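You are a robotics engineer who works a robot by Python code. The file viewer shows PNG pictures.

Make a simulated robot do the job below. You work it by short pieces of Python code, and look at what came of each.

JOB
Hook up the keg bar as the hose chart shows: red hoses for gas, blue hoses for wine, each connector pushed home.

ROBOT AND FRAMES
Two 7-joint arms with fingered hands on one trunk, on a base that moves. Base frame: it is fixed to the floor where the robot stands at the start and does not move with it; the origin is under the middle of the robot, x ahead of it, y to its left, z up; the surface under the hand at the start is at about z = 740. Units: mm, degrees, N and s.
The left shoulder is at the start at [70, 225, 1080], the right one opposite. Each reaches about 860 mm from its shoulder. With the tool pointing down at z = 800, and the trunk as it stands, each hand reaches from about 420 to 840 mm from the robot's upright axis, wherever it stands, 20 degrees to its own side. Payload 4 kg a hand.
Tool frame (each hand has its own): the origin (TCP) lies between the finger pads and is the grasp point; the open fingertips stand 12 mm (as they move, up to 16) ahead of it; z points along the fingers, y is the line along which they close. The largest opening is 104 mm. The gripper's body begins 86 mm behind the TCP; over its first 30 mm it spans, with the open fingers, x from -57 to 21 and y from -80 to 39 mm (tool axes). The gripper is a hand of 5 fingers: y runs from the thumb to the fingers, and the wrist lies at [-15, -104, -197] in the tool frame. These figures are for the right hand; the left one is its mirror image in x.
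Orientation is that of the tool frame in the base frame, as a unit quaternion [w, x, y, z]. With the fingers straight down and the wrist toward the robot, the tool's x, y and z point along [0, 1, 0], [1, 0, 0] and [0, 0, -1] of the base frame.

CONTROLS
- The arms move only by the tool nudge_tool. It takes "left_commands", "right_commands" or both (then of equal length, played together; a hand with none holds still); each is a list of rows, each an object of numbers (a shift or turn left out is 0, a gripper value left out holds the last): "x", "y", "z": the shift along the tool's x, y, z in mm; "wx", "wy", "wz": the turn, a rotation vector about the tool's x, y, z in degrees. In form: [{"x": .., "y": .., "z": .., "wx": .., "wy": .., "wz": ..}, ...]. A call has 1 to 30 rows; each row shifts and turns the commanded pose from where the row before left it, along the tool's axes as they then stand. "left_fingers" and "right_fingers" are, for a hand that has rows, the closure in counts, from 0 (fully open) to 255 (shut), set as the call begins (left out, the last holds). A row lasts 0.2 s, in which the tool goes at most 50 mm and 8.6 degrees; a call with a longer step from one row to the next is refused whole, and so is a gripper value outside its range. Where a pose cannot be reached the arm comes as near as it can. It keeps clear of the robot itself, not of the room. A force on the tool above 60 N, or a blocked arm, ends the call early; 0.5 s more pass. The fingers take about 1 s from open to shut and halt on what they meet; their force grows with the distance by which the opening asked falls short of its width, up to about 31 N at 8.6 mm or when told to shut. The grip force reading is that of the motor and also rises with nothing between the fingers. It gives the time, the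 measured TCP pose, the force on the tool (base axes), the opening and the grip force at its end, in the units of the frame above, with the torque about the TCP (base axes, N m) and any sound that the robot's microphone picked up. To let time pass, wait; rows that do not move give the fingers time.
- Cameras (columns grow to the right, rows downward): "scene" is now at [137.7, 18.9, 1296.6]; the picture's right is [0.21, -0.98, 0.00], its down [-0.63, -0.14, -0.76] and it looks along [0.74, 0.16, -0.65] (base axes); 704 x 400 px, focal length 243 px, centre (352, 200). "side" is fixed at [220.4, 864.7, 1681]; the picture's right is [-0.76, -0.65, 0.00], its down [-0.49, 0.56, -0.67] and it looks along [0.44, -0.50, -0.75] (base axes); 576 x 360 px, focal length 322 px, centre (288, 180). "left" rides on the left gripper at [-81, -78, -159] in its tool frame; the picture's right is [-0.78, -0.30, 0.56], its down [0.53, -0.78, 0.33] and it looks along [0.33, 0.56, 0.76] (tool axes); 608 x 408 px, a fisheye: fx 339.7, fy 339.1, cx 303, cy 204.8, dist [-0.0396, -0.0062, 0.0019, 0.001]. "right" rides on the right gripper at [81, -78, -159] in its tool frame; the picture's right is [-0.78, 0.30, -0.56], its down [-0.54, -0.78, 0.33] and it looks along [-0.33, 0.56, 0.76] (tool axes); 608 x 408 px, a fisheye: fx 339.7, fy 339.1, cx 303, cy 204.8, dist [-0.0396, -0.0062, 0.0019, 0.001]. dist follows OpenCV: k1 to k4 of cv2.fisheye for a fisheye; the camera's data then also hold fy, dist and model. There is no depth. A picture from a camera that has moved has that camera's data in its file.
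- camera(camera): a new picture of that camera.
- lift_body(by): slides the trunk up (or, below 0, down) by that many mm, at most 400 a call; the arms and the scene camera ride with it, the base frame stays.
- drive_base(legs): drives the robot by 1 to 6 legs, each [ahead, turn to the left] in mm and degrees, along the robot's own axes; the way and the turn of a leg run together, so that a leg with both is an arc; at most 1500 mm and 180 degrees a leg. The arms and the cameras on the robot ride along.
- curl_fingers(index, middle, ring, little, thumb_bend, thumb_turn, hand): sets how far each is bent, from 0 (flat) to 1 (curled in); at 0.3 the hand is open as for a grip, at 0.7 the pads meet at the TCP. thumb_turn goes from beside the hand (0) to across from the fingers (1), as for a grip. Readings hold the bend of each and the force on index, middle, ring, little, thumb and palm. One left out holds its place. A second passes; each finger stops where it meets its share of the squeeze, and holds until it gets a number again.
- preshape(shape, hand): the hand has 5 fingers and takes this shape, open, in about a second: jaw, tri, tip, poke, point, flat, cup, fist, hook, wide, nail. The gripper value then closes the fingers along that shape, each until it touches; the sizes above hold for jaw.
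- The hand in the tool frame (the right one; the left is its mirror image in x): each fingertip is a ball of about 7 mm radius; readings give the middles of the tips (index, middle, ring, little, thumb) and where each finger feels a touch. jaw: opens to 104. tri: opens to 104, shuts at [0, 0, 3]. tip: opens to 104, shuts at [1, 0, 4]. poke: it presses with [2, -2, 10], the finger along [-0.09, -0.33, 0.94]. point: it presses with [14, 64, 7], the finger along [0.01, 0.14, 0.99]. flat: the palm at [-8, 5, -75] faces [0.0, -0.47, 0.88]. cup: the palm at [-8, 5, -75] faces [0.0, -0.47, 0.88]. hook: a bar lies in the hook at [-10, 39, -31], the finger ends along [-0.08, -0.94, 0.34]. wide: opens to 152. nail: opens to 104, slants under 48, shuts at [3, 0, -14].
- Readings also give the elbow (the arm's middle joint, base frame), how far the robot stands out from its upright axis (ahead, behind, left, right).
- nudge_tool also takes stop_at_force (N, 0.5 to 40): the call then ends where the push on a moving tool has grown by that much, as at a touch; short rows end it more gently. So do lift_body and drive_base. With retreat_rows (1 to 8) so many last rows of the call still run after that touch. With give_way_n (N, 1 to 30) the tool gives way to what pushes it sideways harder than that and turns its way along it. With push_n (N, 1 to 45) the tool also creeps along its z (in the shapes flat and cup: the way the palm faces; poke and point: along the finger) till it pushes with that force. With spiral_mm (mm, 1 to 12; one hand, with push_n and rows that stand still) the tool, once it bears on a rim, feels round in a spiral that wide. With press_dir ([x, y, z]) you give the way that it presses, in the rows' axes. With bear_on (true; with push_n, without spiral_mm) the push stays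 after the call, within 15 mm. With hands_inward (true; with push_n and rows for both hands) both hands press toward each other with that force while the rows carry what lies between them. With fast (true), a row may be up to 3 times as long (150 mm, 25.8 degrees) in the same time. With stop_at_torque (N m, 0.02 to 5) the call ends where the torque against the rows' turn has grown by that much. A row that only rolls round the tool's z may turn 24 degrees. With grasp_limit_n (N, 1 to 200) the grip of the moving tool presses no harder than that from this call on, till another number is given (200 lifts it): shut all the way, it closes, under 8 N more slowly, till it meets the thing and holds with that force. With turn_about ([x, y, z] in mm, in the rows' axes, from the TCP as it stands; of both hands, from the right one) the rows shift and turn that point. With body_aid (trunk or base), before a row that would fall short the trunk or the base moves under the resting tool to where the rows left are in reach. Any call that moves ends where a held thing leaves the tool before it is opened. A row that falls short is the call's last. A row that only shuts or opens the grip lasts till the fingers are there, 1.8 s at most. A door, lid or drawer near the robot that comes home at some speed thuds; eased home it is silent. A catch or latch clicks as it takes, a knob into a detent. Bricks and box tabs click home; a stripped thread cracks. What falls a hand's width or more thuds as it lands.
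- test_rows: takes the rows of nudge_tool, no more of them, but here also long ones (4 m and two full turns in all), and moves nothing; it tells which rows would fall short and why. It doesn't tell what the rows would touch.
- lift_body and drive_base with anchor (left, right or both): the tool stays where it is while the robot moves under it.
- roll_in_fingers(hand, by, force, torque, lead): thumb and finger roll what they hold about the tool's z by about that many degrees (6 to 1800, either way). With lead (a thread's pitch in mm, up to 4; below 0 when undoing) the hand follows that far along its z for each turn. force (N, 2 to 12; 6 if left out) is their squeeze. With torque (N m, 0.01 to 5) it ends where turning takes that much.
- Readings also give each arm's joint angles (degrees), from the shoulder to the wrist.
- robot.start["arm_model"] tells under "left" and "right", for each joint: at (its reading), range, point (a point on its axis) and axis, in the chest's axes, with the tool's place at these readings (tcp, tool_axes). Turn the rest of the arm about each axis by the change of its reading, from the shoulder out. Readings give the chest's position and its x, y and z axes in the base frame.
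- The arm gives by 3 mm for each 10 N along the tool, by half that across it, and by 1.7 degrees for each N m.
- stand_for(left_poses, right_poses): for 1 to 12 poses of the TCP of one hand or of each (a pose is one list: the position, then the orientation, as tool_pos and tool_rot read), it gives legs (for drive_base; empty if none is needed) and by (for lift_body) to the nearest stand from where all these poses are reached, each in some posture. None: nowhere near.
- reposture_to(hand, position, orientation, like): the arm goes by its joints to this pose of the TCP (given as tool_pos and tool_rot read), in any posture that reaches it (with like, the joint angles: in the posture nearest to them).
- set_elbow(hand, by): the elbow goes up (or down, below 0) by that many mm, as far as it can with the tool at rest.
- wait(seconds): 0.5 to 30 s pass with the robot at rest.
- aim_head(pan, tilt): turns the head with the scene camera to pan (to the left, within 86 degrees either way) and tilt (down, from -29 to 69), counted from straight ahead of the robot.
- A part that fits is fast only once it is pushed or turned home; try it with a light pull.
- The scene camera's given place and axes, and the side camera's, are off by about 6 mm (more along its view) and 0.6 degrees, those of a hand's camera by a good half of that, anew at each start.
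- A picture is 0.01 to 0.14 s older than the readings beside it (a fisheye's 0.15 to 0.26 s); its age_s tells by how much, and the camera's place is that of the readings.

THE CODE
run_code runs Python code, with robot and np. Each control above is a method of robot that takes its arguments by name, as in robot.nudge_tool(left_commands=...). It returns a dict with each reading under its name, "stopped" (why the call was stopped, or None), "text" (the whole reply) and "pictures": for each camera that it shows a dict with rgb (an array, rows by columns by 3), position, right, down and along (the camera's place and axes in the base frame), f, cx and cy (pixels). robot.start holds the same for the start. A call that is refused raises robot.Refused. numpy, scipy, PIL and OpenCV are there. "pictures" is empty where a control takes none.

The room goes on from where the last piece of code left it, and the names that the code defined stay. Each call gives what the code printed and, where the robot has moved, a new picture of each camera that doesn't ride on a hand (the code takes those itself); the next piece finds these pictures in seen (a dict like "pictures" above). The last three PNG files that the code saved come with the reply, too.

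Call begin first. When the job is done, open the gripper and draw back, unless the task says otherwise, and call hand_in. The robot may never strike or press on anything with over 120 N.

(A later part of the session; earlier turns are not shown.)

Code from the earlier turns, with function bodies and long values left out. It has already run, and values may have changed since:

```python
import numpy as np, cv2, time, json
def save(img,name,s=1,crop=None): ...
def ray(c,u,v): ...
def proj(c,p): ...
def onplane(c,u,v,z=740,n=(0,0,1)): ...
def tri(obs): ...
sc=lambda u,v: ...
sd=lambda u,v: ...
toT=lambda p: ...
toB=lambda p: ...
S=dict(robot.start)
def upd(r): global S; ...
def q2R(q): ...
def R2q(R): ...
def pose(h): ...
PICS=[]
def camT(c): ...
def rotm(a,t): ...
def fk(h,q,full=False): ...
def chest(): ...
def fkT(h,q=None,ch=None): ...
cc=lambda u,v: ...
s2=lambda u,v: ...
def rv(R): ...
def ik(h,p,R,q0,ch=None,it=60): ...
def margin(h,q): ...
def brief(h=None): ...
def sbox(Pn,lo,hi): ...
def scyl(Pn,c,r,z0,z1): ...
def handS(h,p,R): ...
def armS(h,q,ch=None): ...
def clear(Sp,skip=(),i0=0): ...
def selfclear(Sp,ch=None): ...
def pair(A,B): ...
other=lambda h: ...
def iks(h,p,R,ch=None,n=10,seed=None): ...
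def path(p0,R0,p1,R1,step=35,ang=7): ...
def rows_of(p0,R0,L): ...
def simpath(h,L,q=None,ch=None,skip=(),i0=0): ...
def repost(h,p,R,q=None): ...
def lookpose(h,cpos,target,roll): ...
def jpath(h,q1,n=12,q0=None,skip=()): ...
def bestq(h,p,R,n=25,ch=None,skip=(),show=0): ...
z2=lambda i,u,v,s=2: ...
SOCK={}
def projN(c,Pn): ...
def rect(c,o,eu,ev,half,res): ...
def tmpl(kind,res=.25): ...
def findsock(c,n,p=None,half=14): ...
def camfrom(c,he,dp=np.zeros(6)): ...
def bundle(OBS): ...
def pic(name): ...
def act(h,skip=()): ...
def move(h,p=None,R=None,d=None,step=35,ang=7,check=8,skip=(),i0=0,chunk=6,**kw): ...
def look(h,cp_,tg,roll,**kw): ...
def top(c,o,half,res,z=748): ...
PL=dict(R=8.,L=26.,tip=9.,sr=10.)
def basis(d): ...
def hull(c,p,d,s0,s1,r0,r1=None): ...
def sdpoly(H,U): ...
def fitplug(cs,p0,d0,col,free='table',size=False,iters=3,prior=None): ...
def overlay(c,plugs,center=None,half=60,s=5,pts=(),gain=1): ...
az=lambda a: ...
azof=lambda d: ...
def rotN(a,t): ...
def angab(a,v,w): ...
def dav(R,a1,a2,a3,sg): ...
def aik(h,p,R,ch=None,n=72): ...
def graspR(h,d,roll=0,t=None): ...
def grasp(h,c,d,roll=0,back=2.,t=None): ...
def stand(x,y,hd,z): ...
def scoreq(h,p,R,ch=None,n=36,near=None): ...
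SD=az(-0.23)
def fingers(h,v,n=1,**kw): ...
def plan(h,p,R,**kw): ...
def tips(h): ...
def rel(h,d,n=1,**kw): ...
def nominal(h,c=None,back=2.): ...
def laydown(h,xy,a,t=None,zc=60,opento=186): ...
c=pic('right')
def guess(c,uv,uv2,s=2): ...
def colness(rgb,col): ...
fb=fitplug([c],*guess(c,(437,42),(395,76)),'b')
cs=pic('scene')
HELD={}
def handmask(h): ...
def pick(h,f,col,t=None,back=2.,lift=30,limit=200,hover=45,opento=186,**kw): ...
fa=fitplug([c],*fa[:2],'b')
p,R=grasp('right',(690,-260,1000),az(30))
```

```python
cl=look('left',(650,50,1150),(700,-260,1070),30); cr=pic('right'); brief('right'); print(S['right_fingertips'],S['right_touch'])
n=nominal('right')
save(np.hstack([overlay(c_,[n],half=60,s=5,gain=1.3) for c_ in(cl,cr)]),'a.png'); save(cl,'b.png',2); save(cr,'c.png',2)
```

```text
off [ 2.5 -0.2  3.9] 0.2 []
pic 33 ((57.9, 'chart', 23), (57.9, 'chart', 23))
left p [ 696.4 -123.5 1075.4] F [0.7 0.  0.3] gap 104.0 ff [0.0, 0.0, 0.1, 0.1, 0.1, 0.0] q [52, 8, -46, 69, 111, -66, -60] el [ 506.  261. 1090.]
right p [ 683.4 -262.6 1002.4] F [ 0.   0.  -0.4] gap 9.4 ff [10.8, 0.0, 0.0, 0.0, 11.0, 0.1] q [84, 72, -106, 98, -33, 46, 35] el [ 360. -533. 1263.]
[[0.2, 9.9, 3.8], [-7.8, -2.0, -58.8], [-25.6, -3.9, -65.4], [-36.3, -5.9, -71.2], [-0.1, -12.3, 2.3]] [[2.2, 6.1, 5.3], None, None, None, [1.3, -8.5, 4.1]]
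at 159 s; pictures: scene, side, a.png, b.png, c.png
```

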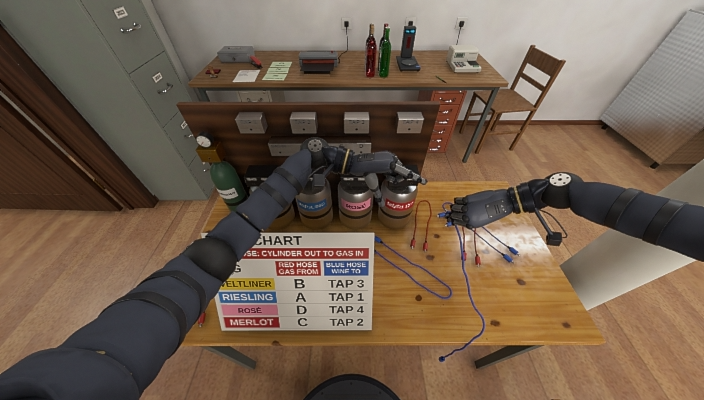

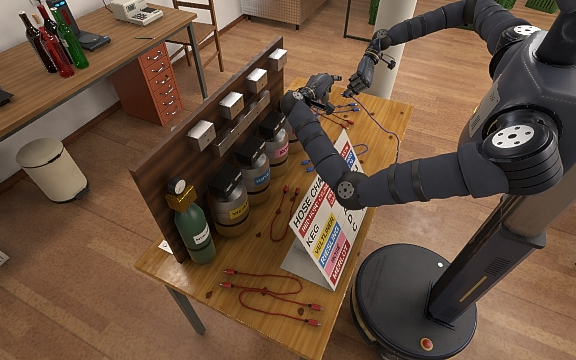

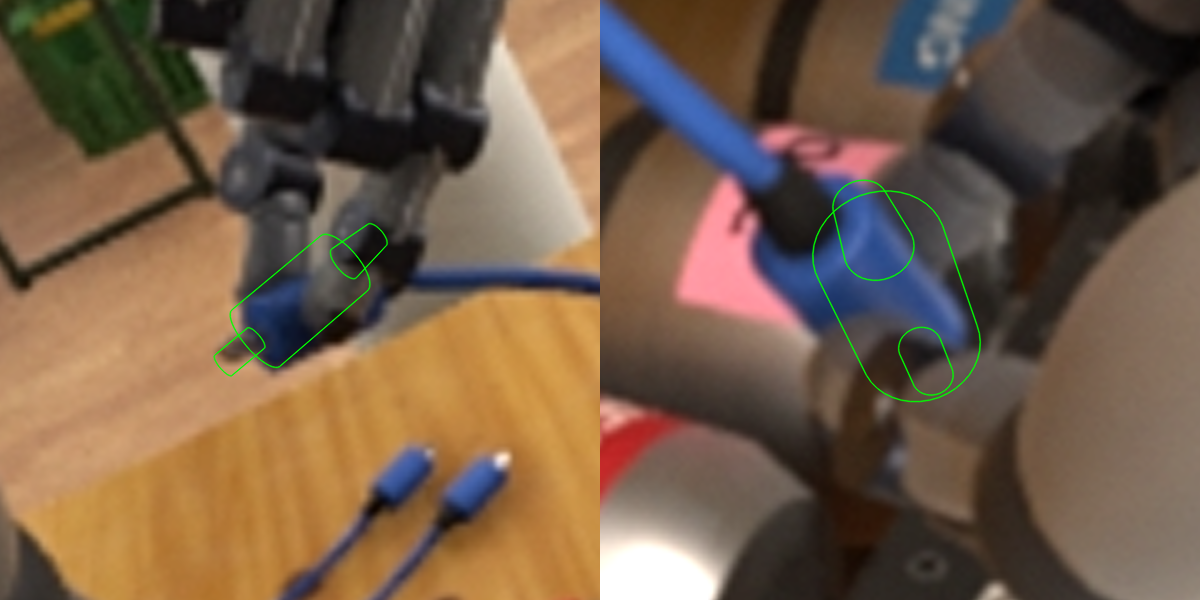

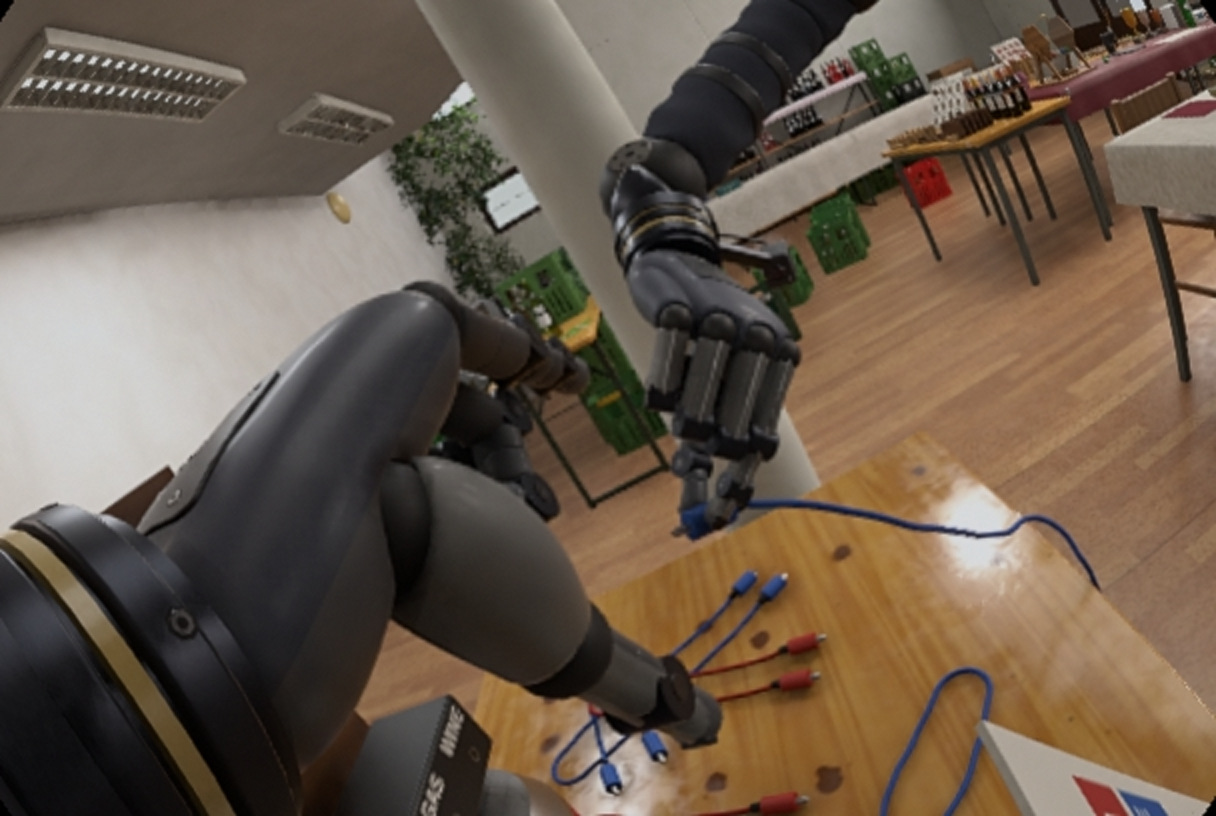

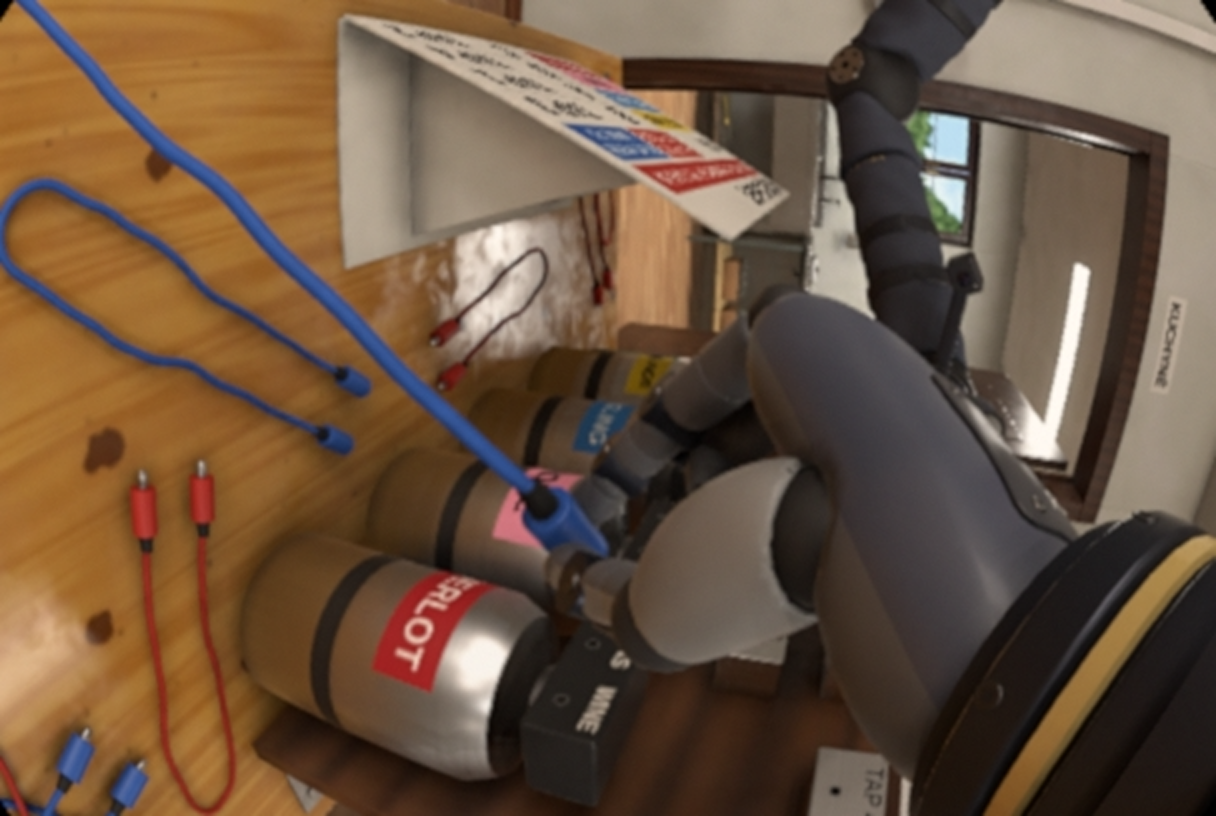

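```python
cr0=cr
move('left',d=(-30,130,120))
cr1=pic('right')
p,R=pose('right'); R2=rotm(np.array([0,0,1.]),np.radians(-30))@R
plan('right',(860,-350,1000),R2)
move('right',(860,-350,1000),R2,step=15,ang=4); brief('right'); upd(robot.wait(seconds=1)); cr2=pic('right')
save(np.hstack([overlay(c_,[nominal('right',c_)],half=50,s=4,gain=1.3) for c_ in(cr0,cr1,cr2)]),'a.png')
```

```text
STOP stopped in row 1 (right hand): the held thing left the tool; the commanded pose is now the measured one
right plan {'ok': True, 'clear': (91.2, 'heads', 2), 'self': 229, 'pair': 105, 'margin': 42, 'q': array([  83.3,   55.7, -104.2,   65.7,  -27. ,   36.3,   45.3])} best (45.0, array([ 74.6,  56.3, -89. ,  65.6, -40.3,  39.2,  52.3]))
right p [ 859.1 -350.3 1000.1] F [ 0.2 -0.1 -0.2] gap 0.2 ff [0.1, 0.0, 0.1, 0.0, 0.0, 0.0] q [82, 56, -102, 66, -29, 37, 46] el [ 438. -485. 1249.]
at 168 s; pictures: scene, side, a.png
```

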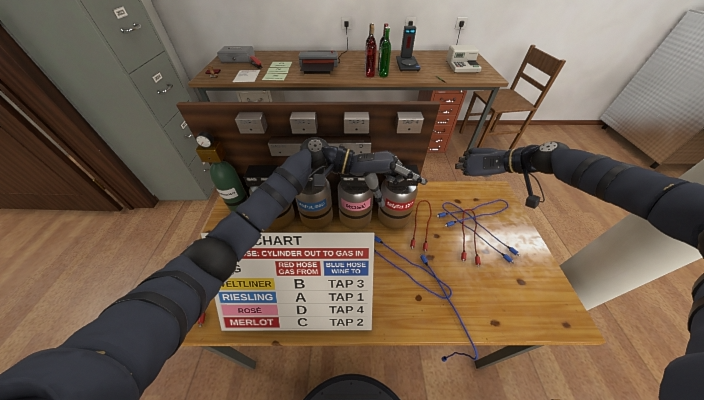

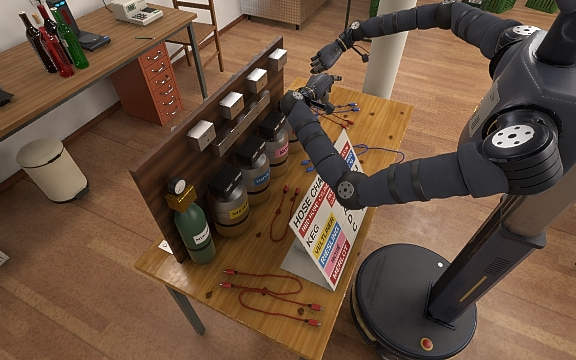

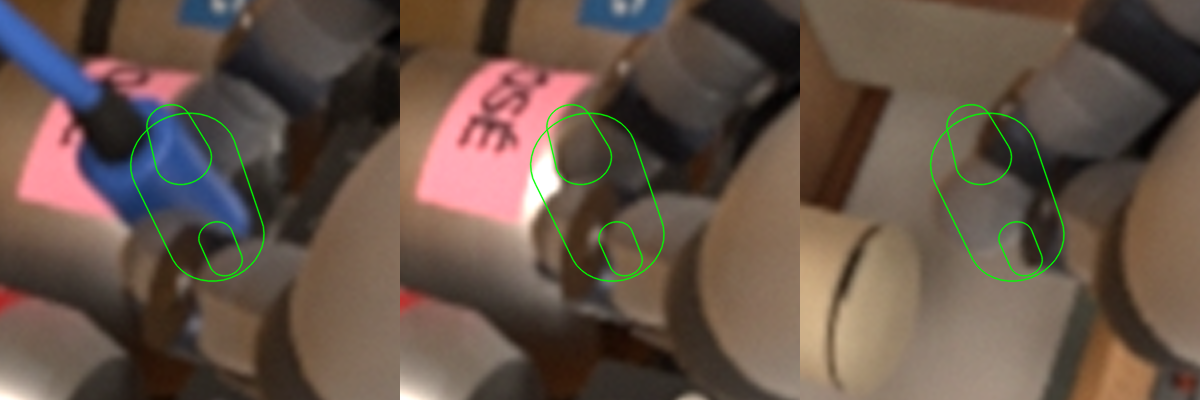

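```python
s0=camT(seen['scene']); cs=pic('scene'); cl=pic('left')
save(np.hstack([s0['rgb'][220:400,380:520],cs['rgb'][220:400,380:520]]),'a.png',4)
save(top(cl,(650,-230),(120,120),.3,z=748),'b.png'); save(top(cs,(600,-230),(200,250),.6,z=745),'c.png')
```

```text
at 171 s; pictures: a.png, b.png, c.png
```

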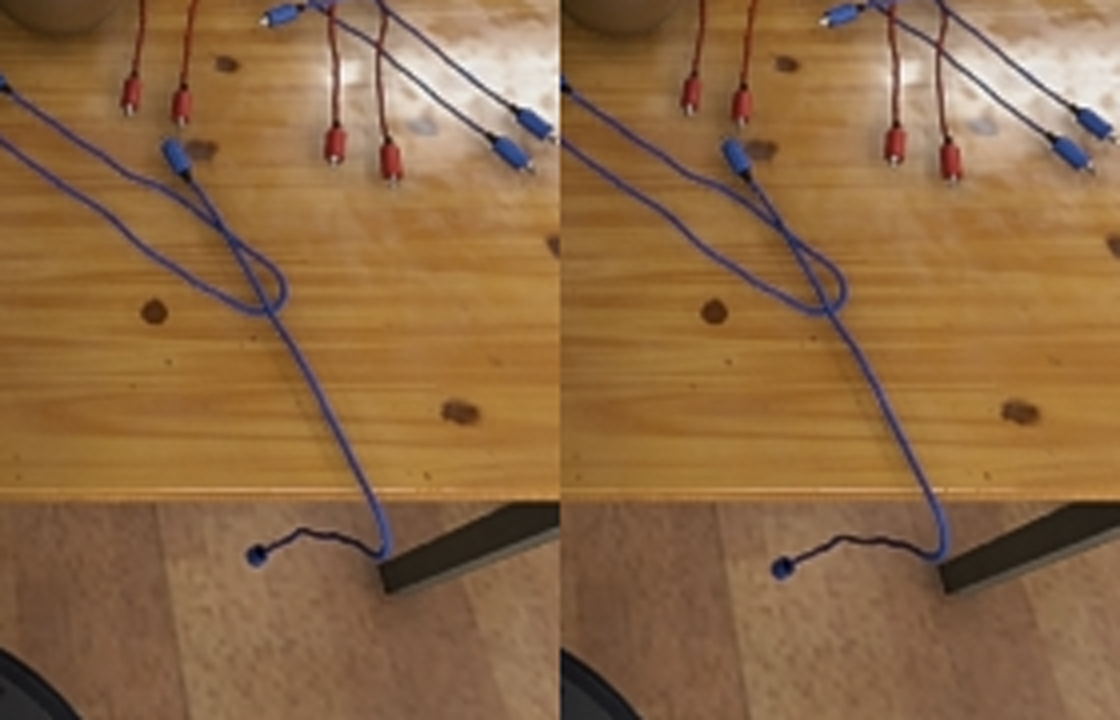

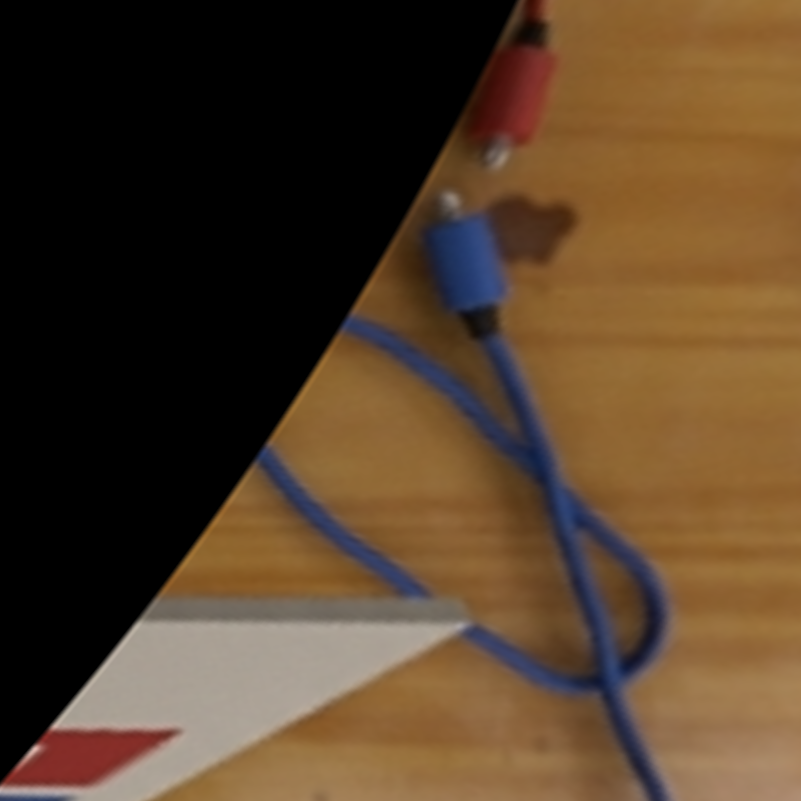

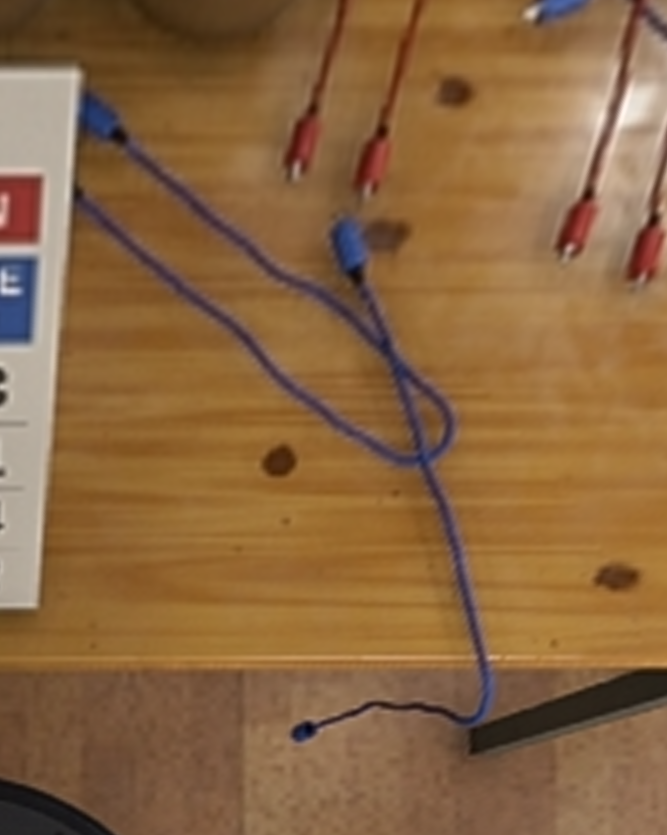

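```python
f=fitplug([cl],(691,-250,748),az(14),'b',free='all'); print(f)
f=fitplug([cl],(691,-250,748),az(14),'b'); print(f[0],azof(f[1]),f[2]); fB=f
move('left',d=(-60,120,130)); 
move('left',(560,250,1300),graspR('left',az(0),0))
move('right',(600,-300,950),graspR('right',az(14)))
brief()
def sweep(x,y,hd,z=None,n=10):
    cp,cR=chest(); h0=azof(cR[:,0]); w=(1e9,)
    for s in np.linspace(0,1,n):
        ch=stand(cp[0]+(x-cp[0])*s,cp[1]+(y-cp[1])*s,h0+(hd-h0)*s,cp[2] if z is None else cp[2]+(z-cp[2])*s)
        for h in('left','right'): w=min(w,clear(armS(h,S[h+'_joint angles'],ch))+(h,),key=lambda a:a[0])
    return w
print(sweep(288,0,0,1230))
if sweep(288,0,0,1230)[0]>40:
    r=upd(robot.drive_base(legs=[[120,0]])); print(r['stopped']); r=upd(robot.lift_body(by=-50)); print(r['stopped'],chest()[0],azof(chest()[1][:,0]))
```

```text
(array([ 689.3, -235.1,  767.2]), array([0.6, 0.6, 0.6]), 0.06792469023438927)
[ 691.4 -249.4  748. ] 14.426007632564938 0.08347838838140476
left p [ 560.1  250.8 1299.1] F [-0.9 -0.8  0. ] gap 104.0 ff [0.1, 0.0, 0.1, 0.0, 0.0, 0.0] q [53, 84, -7, 133, 114, -70, -50] el [ 278.  553. 1264.]
right p [ 599.3 -298.4  950.6] F [-0.2 -0.  -0.3] gap 0.2 ff [0.0, 0.0, 0.0, 0.0, 0.0, 0.1] q [77, 89, -110, 117, -36, 25, 35] el [ 259. -554. 1259.]
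(127.3, 'kegs', 0, 'right')
None
None [ 289.6   -0.3 1219.2] 0.13300499949771796
at 185 s; pictures: scene, side
```

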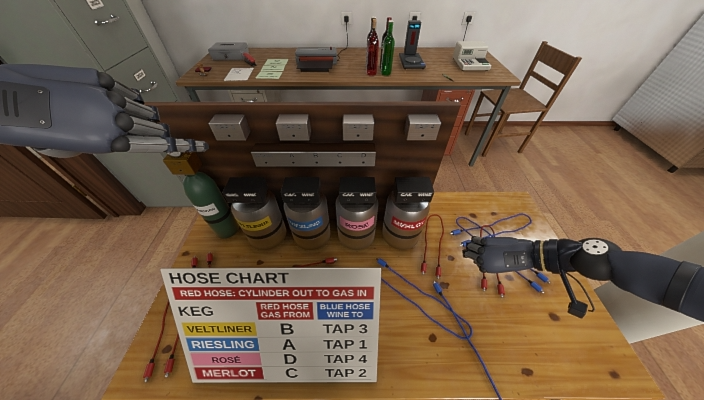

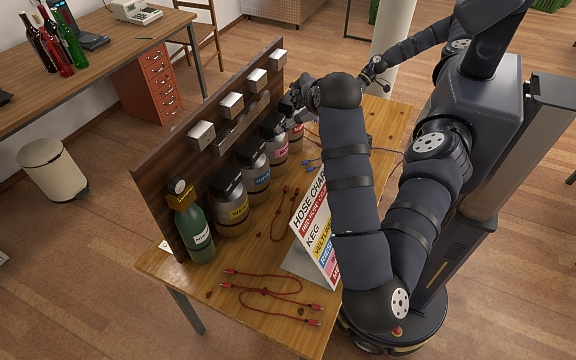

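```python
def fl(v): return [float(a) for a in v]
def pick(h,f,col,t=None,back=2.,lift=20,limit=12,hover=45,opento=186,push=5,refit=True,**kw):
    p,R=grasp(h,f[0],f[1],t=t,back=back)
    if abs(S[h+'_finger_gap']-27)>4: fingers(h,opento,4)
    move(h,p+[0,0,hover],R,**kw); upd(robot.wait(seconds=.5)); c1=pic(h); g=f
    if refit:
        g=fitplug([c1],f[0],f[1],col); print('seen',g[0],round(azof(g[1]),1),round(g[2],2),'shift',g[0]-f[0])
        if g[2]>.25 or np.linalg.norm(g[0]-f[0])>15: save(overlay(c1,[f,g],half=60),'a.png'); raise Exception('fit doubtful')
    p,R=grasp(h,g[0],g[1],t=t,back=back)
    move(h,p+[0,0,20],R,step=15,check=None); upd(robot.wait(seconds=.5)); c2=pic(h)
    if refit: g=fitplug([c2],g[0],g[1],col,iters=2); print('seen',g[0],round(azof(g[1]),1),round(g[2],2))
    p,R=grasp(h,g[0],g[1],t=t,back=back)
    move(h,p+[0,0,10],R,step=10,check=None)
    r=rel(h,(0,0,-14),5,stop_at_force=3); print('touch at',pose(h)[0],'want',p,S[h+'_finger forces'])
    if pose(h)[0][2]>p[2]+3.5: c3=pic(h); save(overlay(c3,[g],half=60),'a.png'); raise Exception('stopped high')
    dn=fl(pose(h)[1].T@[0,0,-1.])
    fingers(h,opento,6,push_n=push,press_dir=dn); print('pressed',pose(h)[0],toT(S[h+'_force']),tips(h)[[0,4],2],S[h+'_finger forces']); c3=pic(h)
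    fingers(h,255,8,grasp_limit_n=limit,push_n=push,press_dir=dn); c4=pic(h)
    print('closed',pose(h)[0],S[h+'_finger_gap'],S[h+'_finger forces'],S[h+'_fingertips'][0],S[h+'_fingertips'][4],tips(h)[[0,4],2])
    r=rel(h,(0,0,lift),max(1,int(lift/8))); upd(robot.wait(seconds=.5)); c5=pic(h)
    print('lifted',r['stopped']); grip(h)
    HELD[h]=dict(col=col)
    save(np.hstack([overlay(c2,[g],half=50,s=4),overlay(c3,[g],half=50,s=4,gain=1.5),overlay(c5,[nominal(h,c5,back)],half=50,s=4,gain=1.5)]),'pick_%s.png'%h)
def grip(h): print(h,'t',S['t'],'gap',S[h+'_finger_gap'],S[h+'_finger forces'],'tips',[S[h+'_fingertips'][i] for i in(0,1,4)],'touch',S.get(h+'_touch'))
pick('right',fB,'b')
```

```text
seen [ 692.3 -249.3  748. ] 16.4 0.05 shift [0.9 0.  0. ]
off [ 2.5  0.7 -3.8] 0.3 []
seen [ 692.9 -249.   748. ] 17.2 0.05
touch at [ 689.9 -250.5  751.2] want [ 688.6 -250.3  750.5] [0.3, 0.0, 0.0, 0.0, 0.3, 0.0]
pressed [ 688.4 -250.4  750.2] [-0.3 -1.   5.8] [747.8 749.5] [4.5, 0.0, 0.0, 0.0, 0.9, 0.0]
closed [ 689.1 -250.4  750.6] 18.0 [13.0, 0.1, 0.1, 0.0, 8.8, 0.0] [1.6, 12.7, 2.8] [0.6, -11.9, 2.4] [747.6 748.4]
lifted None
right t 199.5 gap 12.7 [3.8, 0.1, 0.0, 0.1, 3.8, 0.0] tips [[1.5, 12.5, 4.1], [-8.7, -2.0, -57.9], [0.1, -12.5, 2.0]] touch [[1.1, 8.4, 3.6], None, None, None, [1.1, -7.2, 3.6]]
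at 200 s; pictures: scene, side, pick_right.png
```

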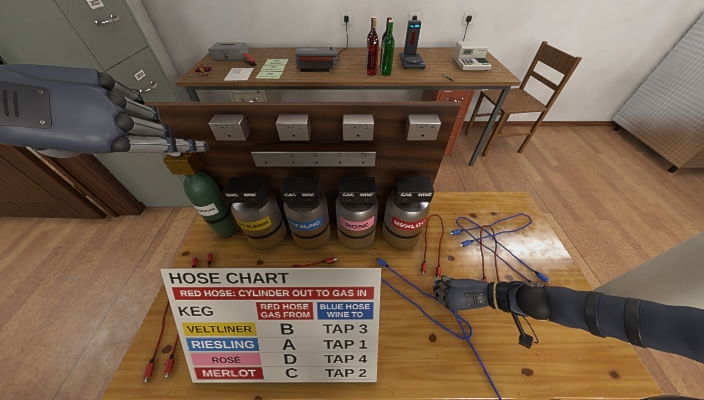

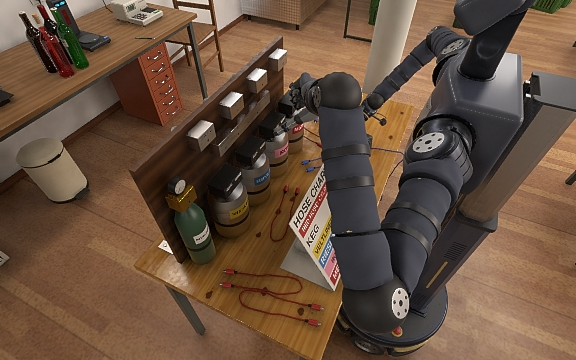

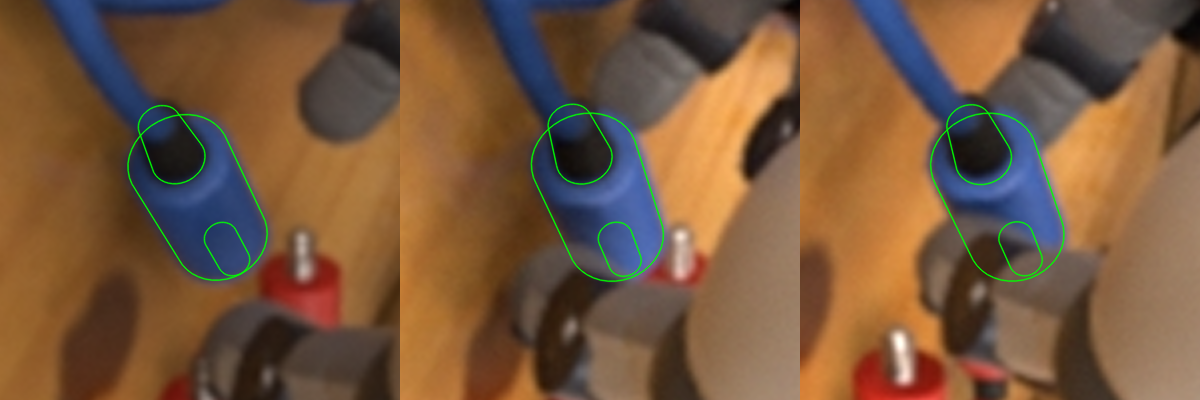

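```python
seq=[PICS[-1]]
p,R=grasp('right',(760,-330,790),az(5)); plan('right',p,R)
move('right',p,R,step=10,stop_at_force=3); grip('right'); seq.append(pic('right'))
p,R=grasp('right',(930,-400,800),az(0)); s=plan('right',p,R)
if s['ok'] and S['right_finger_gap']>8:
    move('right',p,R,step=10,stop_at_force=3); grip('right'); seq.append(pic('right'))
save(np.hstack([overlay(c_,[nominal('right',c_)],half=50,s=4,gain=1.3) for c_ in seq]),'a.png'); save(seq[-1],'b.png',2)
upd(robot.aim_head(pan=-20,tilt=62))
```

```text
right plan {'ok': True, 'clear': (23.2, 'table', 0), 'self': 233, 'pair': 607, 'margin': 40, 'q': array([ 51.5,  76.7, -97.9,  98.4,  -0.4,  18.8,  -1.7])} best (45.0, array([ 26.3,  75.9, -67.8,  98.4, -23.2,  20.1,  17.1]))
right t 204.8 gap 11.8 [4.8, 0.0, 0.0, 0.0, 4.6, 0.0] tips [[1.5, 12.5, 4.1], [-8.7, -2.0, -57.9], [0.1, -12.5, 2.0]] touch [[0.7, 8.0, 4.1], None, None, None, [-0.5, -7.3, 3.6]]
right plan {'ok': True, 'clear': (44.0, 'table', 0), 'self': 224, 'pair': 559, 'margin': 46, 'q': array([  64.4,   55.7, -101.2,   56.5,   -6.8,   37.8,   16.6])} best (45.0, array([ 58. ,  56. , -88.9,  56.4, -18.4,  38.7,  22.6]))
right t 214.4 gap 13.6 [5.1, 0.1, 0.0, 0.0, 5.3, 0.0] tips [[0.7, 11.7, 3.9], [-8.7, -2.0, -57.9], [0.0, -14.6, 2.5]] touch [[0.8, 7.6, 3.2], None, None, None, [0.7, -8.1, 3.6]]
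at 216 s; pictures: scene, side, a.png, b.png
```

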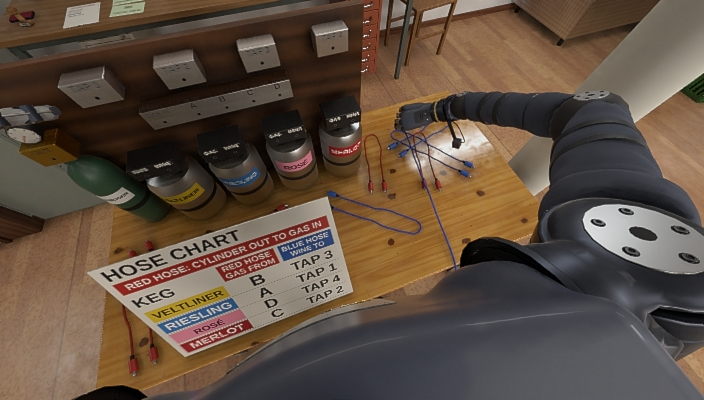

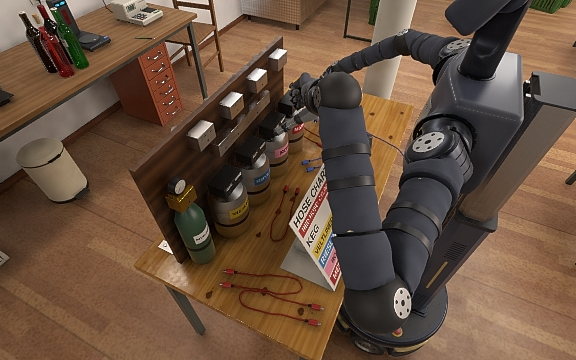

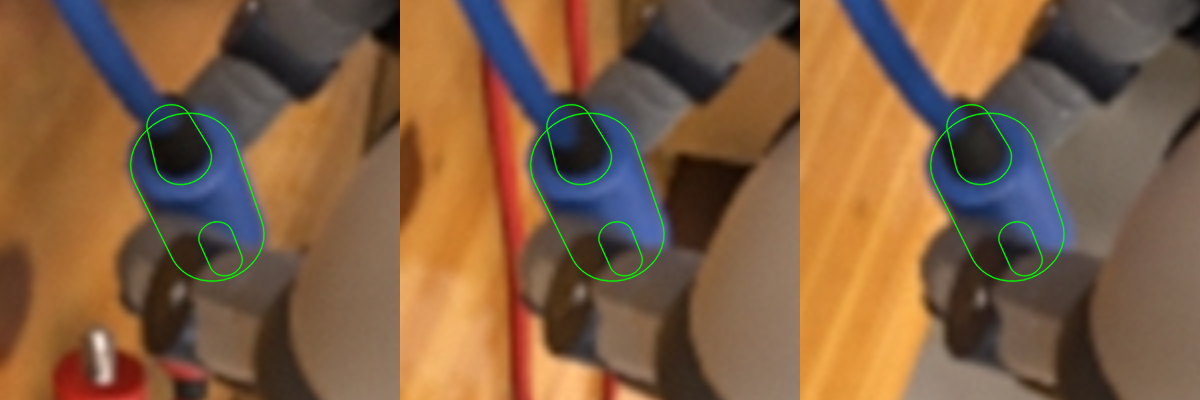

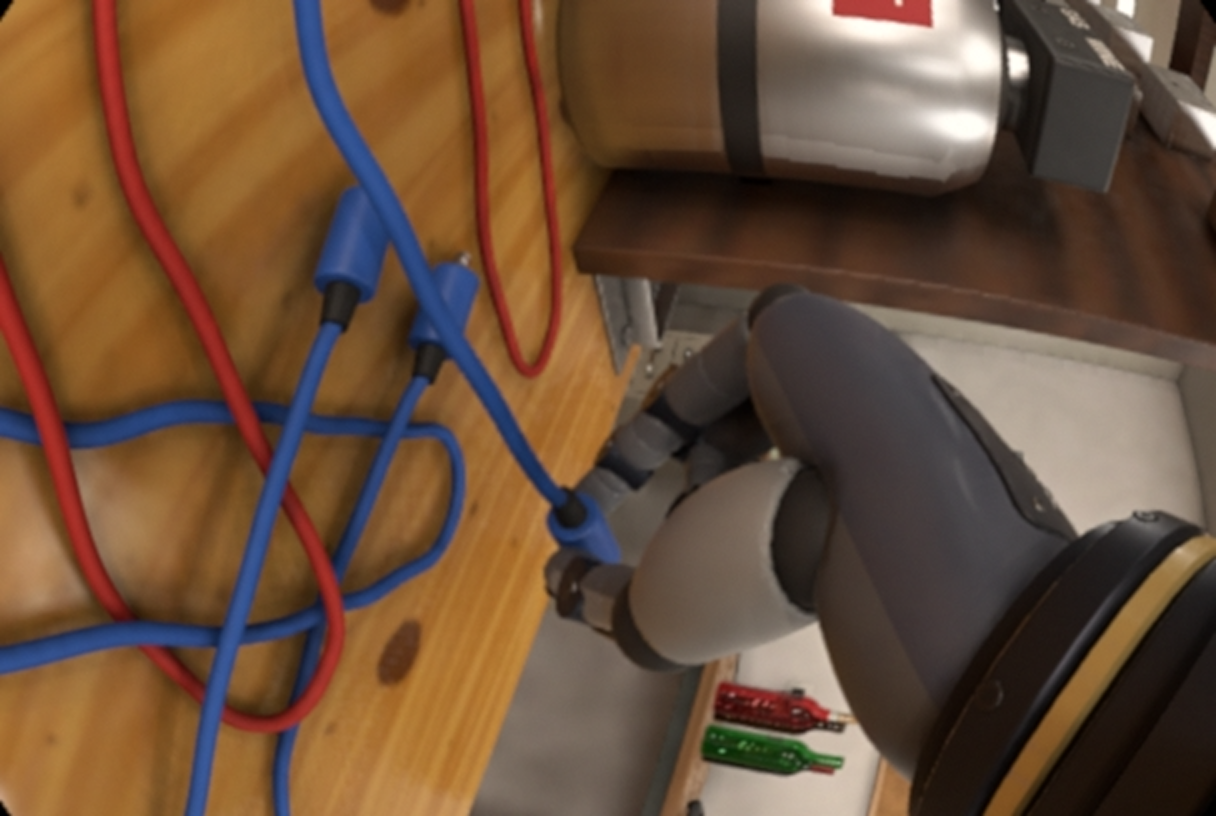

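```python
seq=[seq[-1]]
for i in range(3):
    r=upd(robot.wait(seconds=15)); grip('right'); seq.append(pic('right'))
save(np.hstack([overlay(c_,[nominal('right',c_)],half=40,s=4,gain=1.3) for c_ in seq]),'a.png')
```

```text
right t 231.1 gap 13.7 [4.9, 0.1, 0.1, 0.0, 4.9, 0.1] tips [[1.7, 13.1, 3.6], [-8.7, -2.0, -57.9], [-0.1, -13.5, 2.9]] touch [[1.5, 7.9, 3.4], None, None, None, [0.3, -7.1, 3.5]]
right t 246.1 gap 13.7 [4.8, 0.0, 0.1, 0.0, 4.8, 0.0] tips [[1.7, 13.1, 3.6], [-8.7, -2.0, -57.9], [-0.1, -13.5, 2.9]] touch [[1.5, 8.5, 3.2], None, None, None, [-0.8, -6.6, 2.8]]
right t 261.1 gap 13.7 [4.9, 0.1, 0.0, 0.1, 4.8, 0.1] tips [[1.7, 13.1, 3.6], [-8.7, -2.0, -57.9], [-0.1, -13.5, 2.9]] touch [[1.2, 7.6, 3.0], None, None, None, [-0.6, -6.4, 3.5]]
at 261 s; pictures: scene, side, a.png
```

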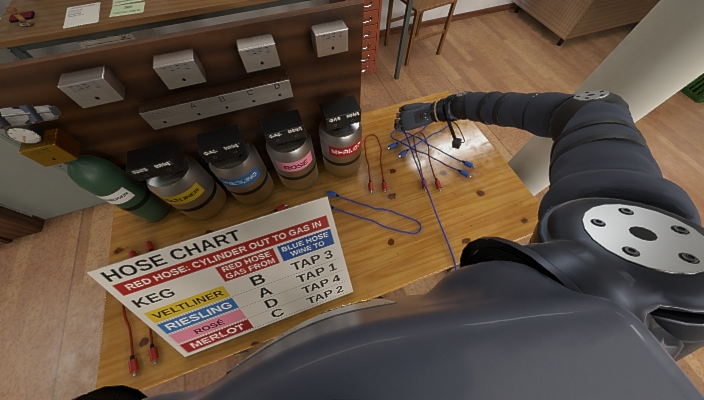

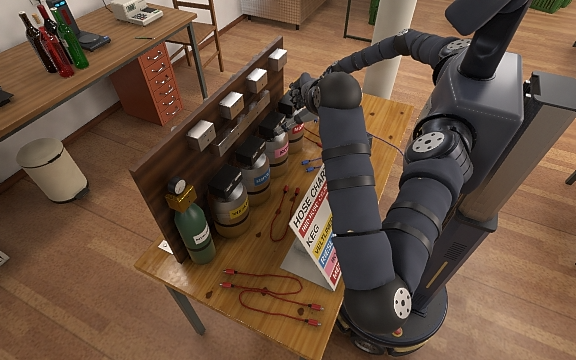

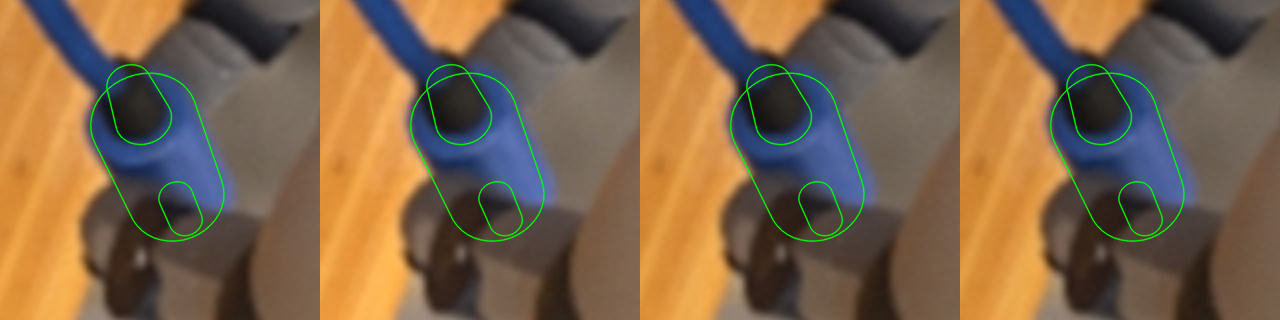

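```python
seq=[seq[-1]]
def wiggle(h,n=30,**kw):
    return upd(robot.nudge_tool(**{h+'_commands':[{'y':1.},{'y':-1.}]*(n//2)},**kw))
r=wiggle('right',30); grip('right'); r=wiggle('right',30); grip('right'); seq.append(pic('right'))
r=wiggle('right',30,grasp_limit_n=25,right_fingers=255); grip('right'); seq.append(pic('right'))
r=wiggle('right',30); grip('right');r=wiggle('right',30); grip('right'); seq.append(pic('right'))
save(np.hstack([overlay(c_,[nominal('right',c_)],half=40,s=4,gain=1.3) for c_ in seq]),'a.png'); print(S['right_bend'],S['right_grip_force'])
```

```text
right t 267.2 gap 13.7 [4.9, 0.0, 0.1, 0.0, 4.8, 0.0] tips [[1.7, 13.1, 3.6], [-8.7, -2.0, -57.9], [-0.1, -13.5, 2.9]] touch [[0.8, 8.1, 2.7], None, None, None, [0.2, -7.2, 2.2]]
right t 273.7 gap 13.7 [4.9, 0.0, 0.0, 0.1, 4.8, 0.0] tips [[1.7, 13.1, 3.6], [-8.7, -2.0, -57.9], [-0.1, -13.5, 2.9]] touch [[0.5, 8.3, 2.5], None, None, None, [0.1, -7.1, 2.6]]
right t 279.9 gap 11.8 [10.6, 0.0, 0.0, 0.1, 10.6, 0.0] tips [[1.7, 13.1, 3.6], [-8.7, -2.0, -57.9], [1.8, -12.2, 2.4]] touch [[1.0, 9.1, 3.6], None, None, None, [2.0, -6.1, 2.5]]
right t 286.0 gap 11.0 [9.9, 0.0, 0.0, 0.0, 9.9, 0.1] tips [[1.1, 12.3, 3.9], [-8.7, -2.0, -57.9], [-0.3, -13.1, 3.0]] touch [[0.9, 7.8, 3.5], None, None, None, [0.5, -6.7, 2.9]]
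right t 292.3 gap 11.0 [10.3, 0.0, 0.0, 0.0, 10.2, 0.0] tips [[1.1, 12.3, 3.9], [-8.7, -2.0, -57.9], [-0.3, -12.3, 3.5]] touch [[-0.4, 8.5, 4.2], None, None, None, [-0.4, -7.1, 2.3]]
[0.65, 1.0, 1.0, 1.0, 0.66, 1.0] 11.2
at 292 s; pictures: scene, side, a.png
```

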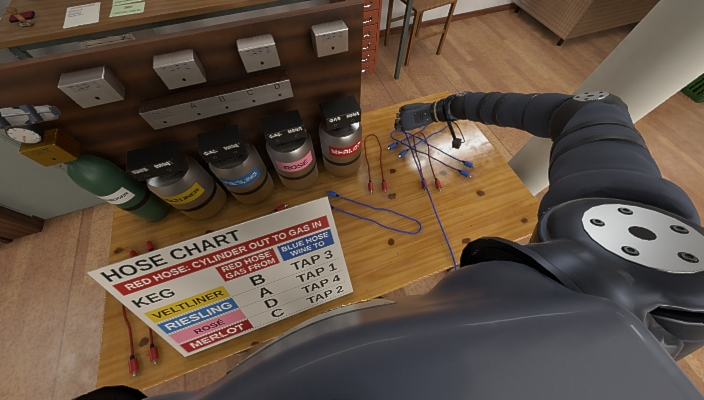

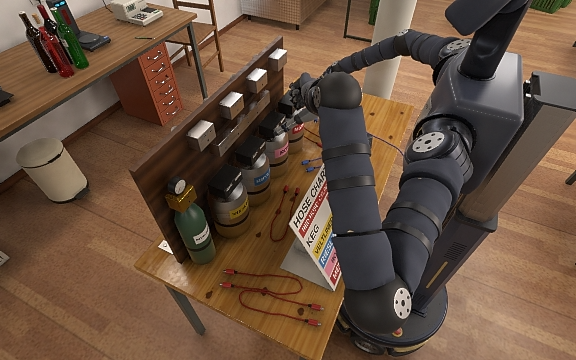

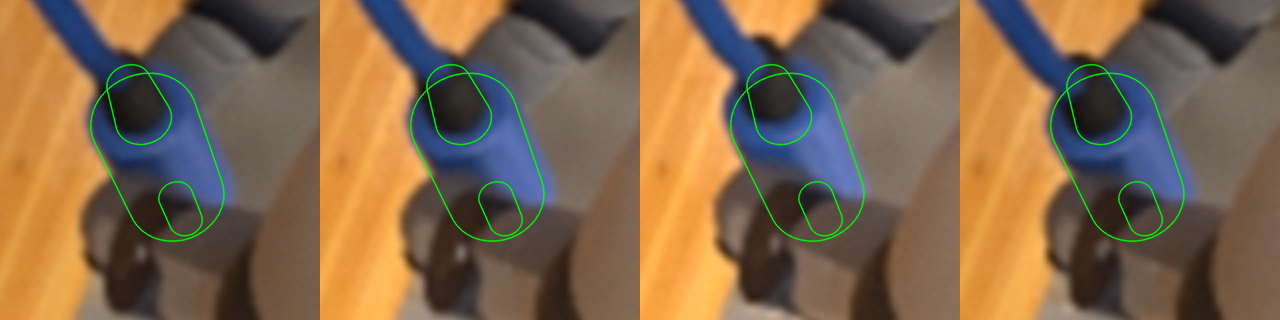

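```python
seq=[seq[-1]]
upd(robot.aim_head(pan=-25,tilt=50))
el=lambda a,e:np.cos(np.radians(e))*az(a)+np.sin(np.radians(e))*np.array([0,0,1.])
for xyz,e in[((920,-400,950),10),((900,-400,1120),20)]:
    p,R=grasp('right',xyz,el(0,e)); s=plan('right',p,R)
    r=move('right',p,R,step=15,stop_at_force=3); grip('right'); seq.append(pic('right'))
    if r['stopped']: break
save(np.hstack([overlay(c_,[nominal('right',c_)],half=40,s=4,gain=1.3) for c_ in seq]),'a.png'); brief('right')
```

```text
right plan {'ok': True, 'clear': (80.8, 'table', 0), 'self': 232, 'pair': 567, 'margin': 43, 'q': array([  80.4,   72.3, -103.6,   81.7,  -14.9,   30. ,   23.8])} best (45.0, array([ 59.2,  72.3, -75.6,  81.7, -32.5,  32.7,  35.7]))
right t 300.4 gap 11.1 [11.2, 0.1, 0.0, 0.1, 11.2, 0.0] tips [[1.1, 12.3, 3.9], [-8.7, -2.0, -57.9], [0.2, -12.5, 3.0]] touch [[0.1, 8.0, 3.9], None, None, None, [0.2, -7.5, 2.9]]
right plan {'ok': True, 'clear': (121.7, 'board', 2), 'self': 255, 'pair': 597, 'margin': 44, 'q': array([  99.3,   83.9, -101. ,   96.2,  -34.8,   32.2,   46. ])} best (45.0, array([ 86.5,  84. , -86.9,  96.2, -37.8,  33.1,  48.1]))
right t 308.2 gap 11.0 [10.8, 0.1, 0.0, 0.1, 10.8, 0.1] tips [[1.9, 13.8, 3.7], [-8.7, -2.0, -57.9], [0.5, -11.6, 2.0]] touch [[1.0, 8.1, 4.8], None, None, None, [0.3, -7.6, 2.7]]
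right p [ 894.6 -399.7 1120.6] F [-0.4  0.4 -0.5] gap 11.0 ff [10.8, 0.1, 0.0, 0.1, 10.8, 0.1] q [96, 84, -97, 96, -36, 33, 47] el [ 415. -551. 1226.]
at 308 s; pictures: scene, side, a.png
```

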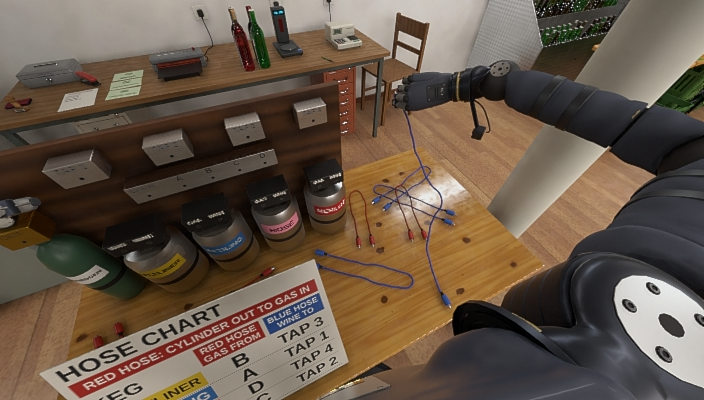

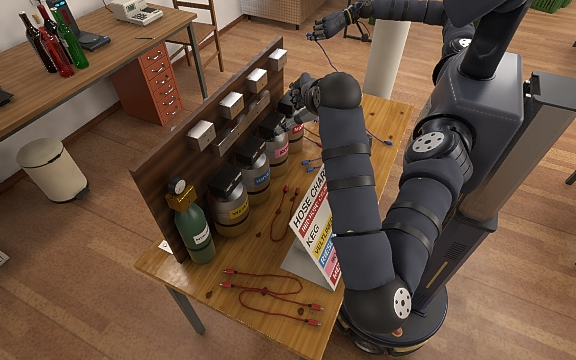

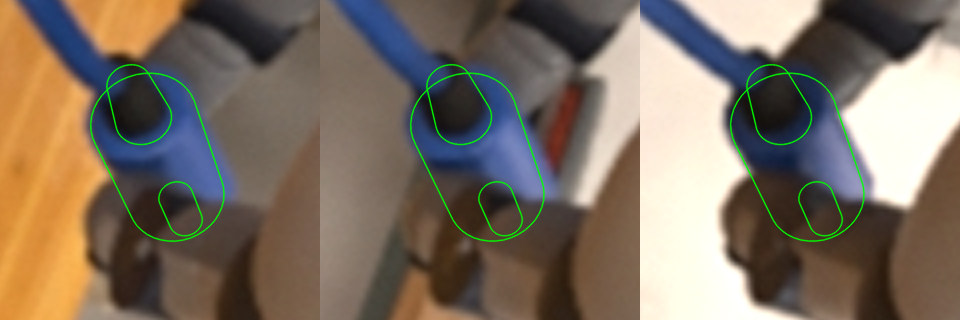

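```python
p,R=grasp('right',(920,-400,1230),el(0,15)); move('right',p,R,step=20,stop_at_force=3)
p,R=grasp('right',SOCK['T4']-70*SD+[0,-120,10],el(0,-5)); plan('right',p,R); move('right',p,R,step=20)
p,R=grasp('right',SOCK['T4']-55*SD,el(0,-8)); plan('right',p,R); move('right',p,R,step=20); grip('right')
pl,Rl=grasp('left',(800,-20,1130),az(-25),roll=10); s=plan('left',pl,Rl)
if s['ok'] and s['pair']>50: move('left',pl,Rl)
upd(robot.aim_head(pan=-10,tilt=40))
upd(robot.wait(seconds=1)); cl=pic('left'); cr=pic('right'); brief(); n=nominal('right')
save(np.hstack([overlay(c_,[n],half=50,s=6,gain=1.3,pts=[SOCK['T4']]) for c_ in(cl,cr)]),'a.png'); save(cl,'b.png',2); save(cr,'c.png',2)
```

```text
right plan {'ok': True, 'clear': (90.8, 'taps', 6), 'self': 257, 'pair': 480, 'margin': 34, 'q': array([108.7,  77.9, -98.6, 110.4, -65.2,  48. , 103.1])} best (33.629135040563995, array([ 96.2,  77.9, -84.5, 110.4, -67.8,  50.5, 104.6]))
right plan {'ok': True, 'clear': (48.3, 'taps', 0), 'self': 235, 'pair': 375, 'margin': 31, 'q': array([ 111.6,   60.7, -104.4,  113.1,  -78.4,   39.8,  128.3])} best (30.957161642655308, array([ 110.1,   60.9, -102.6,  113. ,  -79.1,   40.5,  128.5]))
right t 321.9 gap 11.3 [10.8, 0.1, 0.1, 0.0, 10.8, 0.0] tips [[1.9, 14.4, 3.8], [-8.7, -2.0, -57.9], [1.2, -11.9, 1.8]] touch [[1.8, 9.1, 3.6], None, None, None, [1.0, -7.3, 3.2]]
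left plan {'ok': True, 'clear': (65.9, 'chart', 25), 'self': 151, 'pair': 75, 'margin': 10, 'q': array([ 70.4,  26.6, -51.9, 114.6,  73.6, -75.5, -55.9])} best (29.389048490265395, array([ 74. ,  28.9, -56.4, 114.6,  75.8, -71.5, -54.8]))
off [-1.8  0.5  3.8] 0.3 []
left p [ 794.3  -18.4 1136.2] F [-0.5 -0.2 -0.1] gap 104.0 ff [0.1, 0.1, 0.0, 0.0, 0.0, 0.0] q [71, 26, -52, 115, 74, -76, -55] el [ 649.  358. 1136.]
right p [ 843.1 -169.4 1122. ] F [-0.1  0.1  0.5] gap 11.3 ff [10.7, 0.0, 0.1, 0.1, 10.8, 0.1] q [112, 61, -105, 113, -78, 40, 128] el [ 528. -504. 1283.]
at 328 s; pictures: scene, side, a.png, b.png, c.png
```

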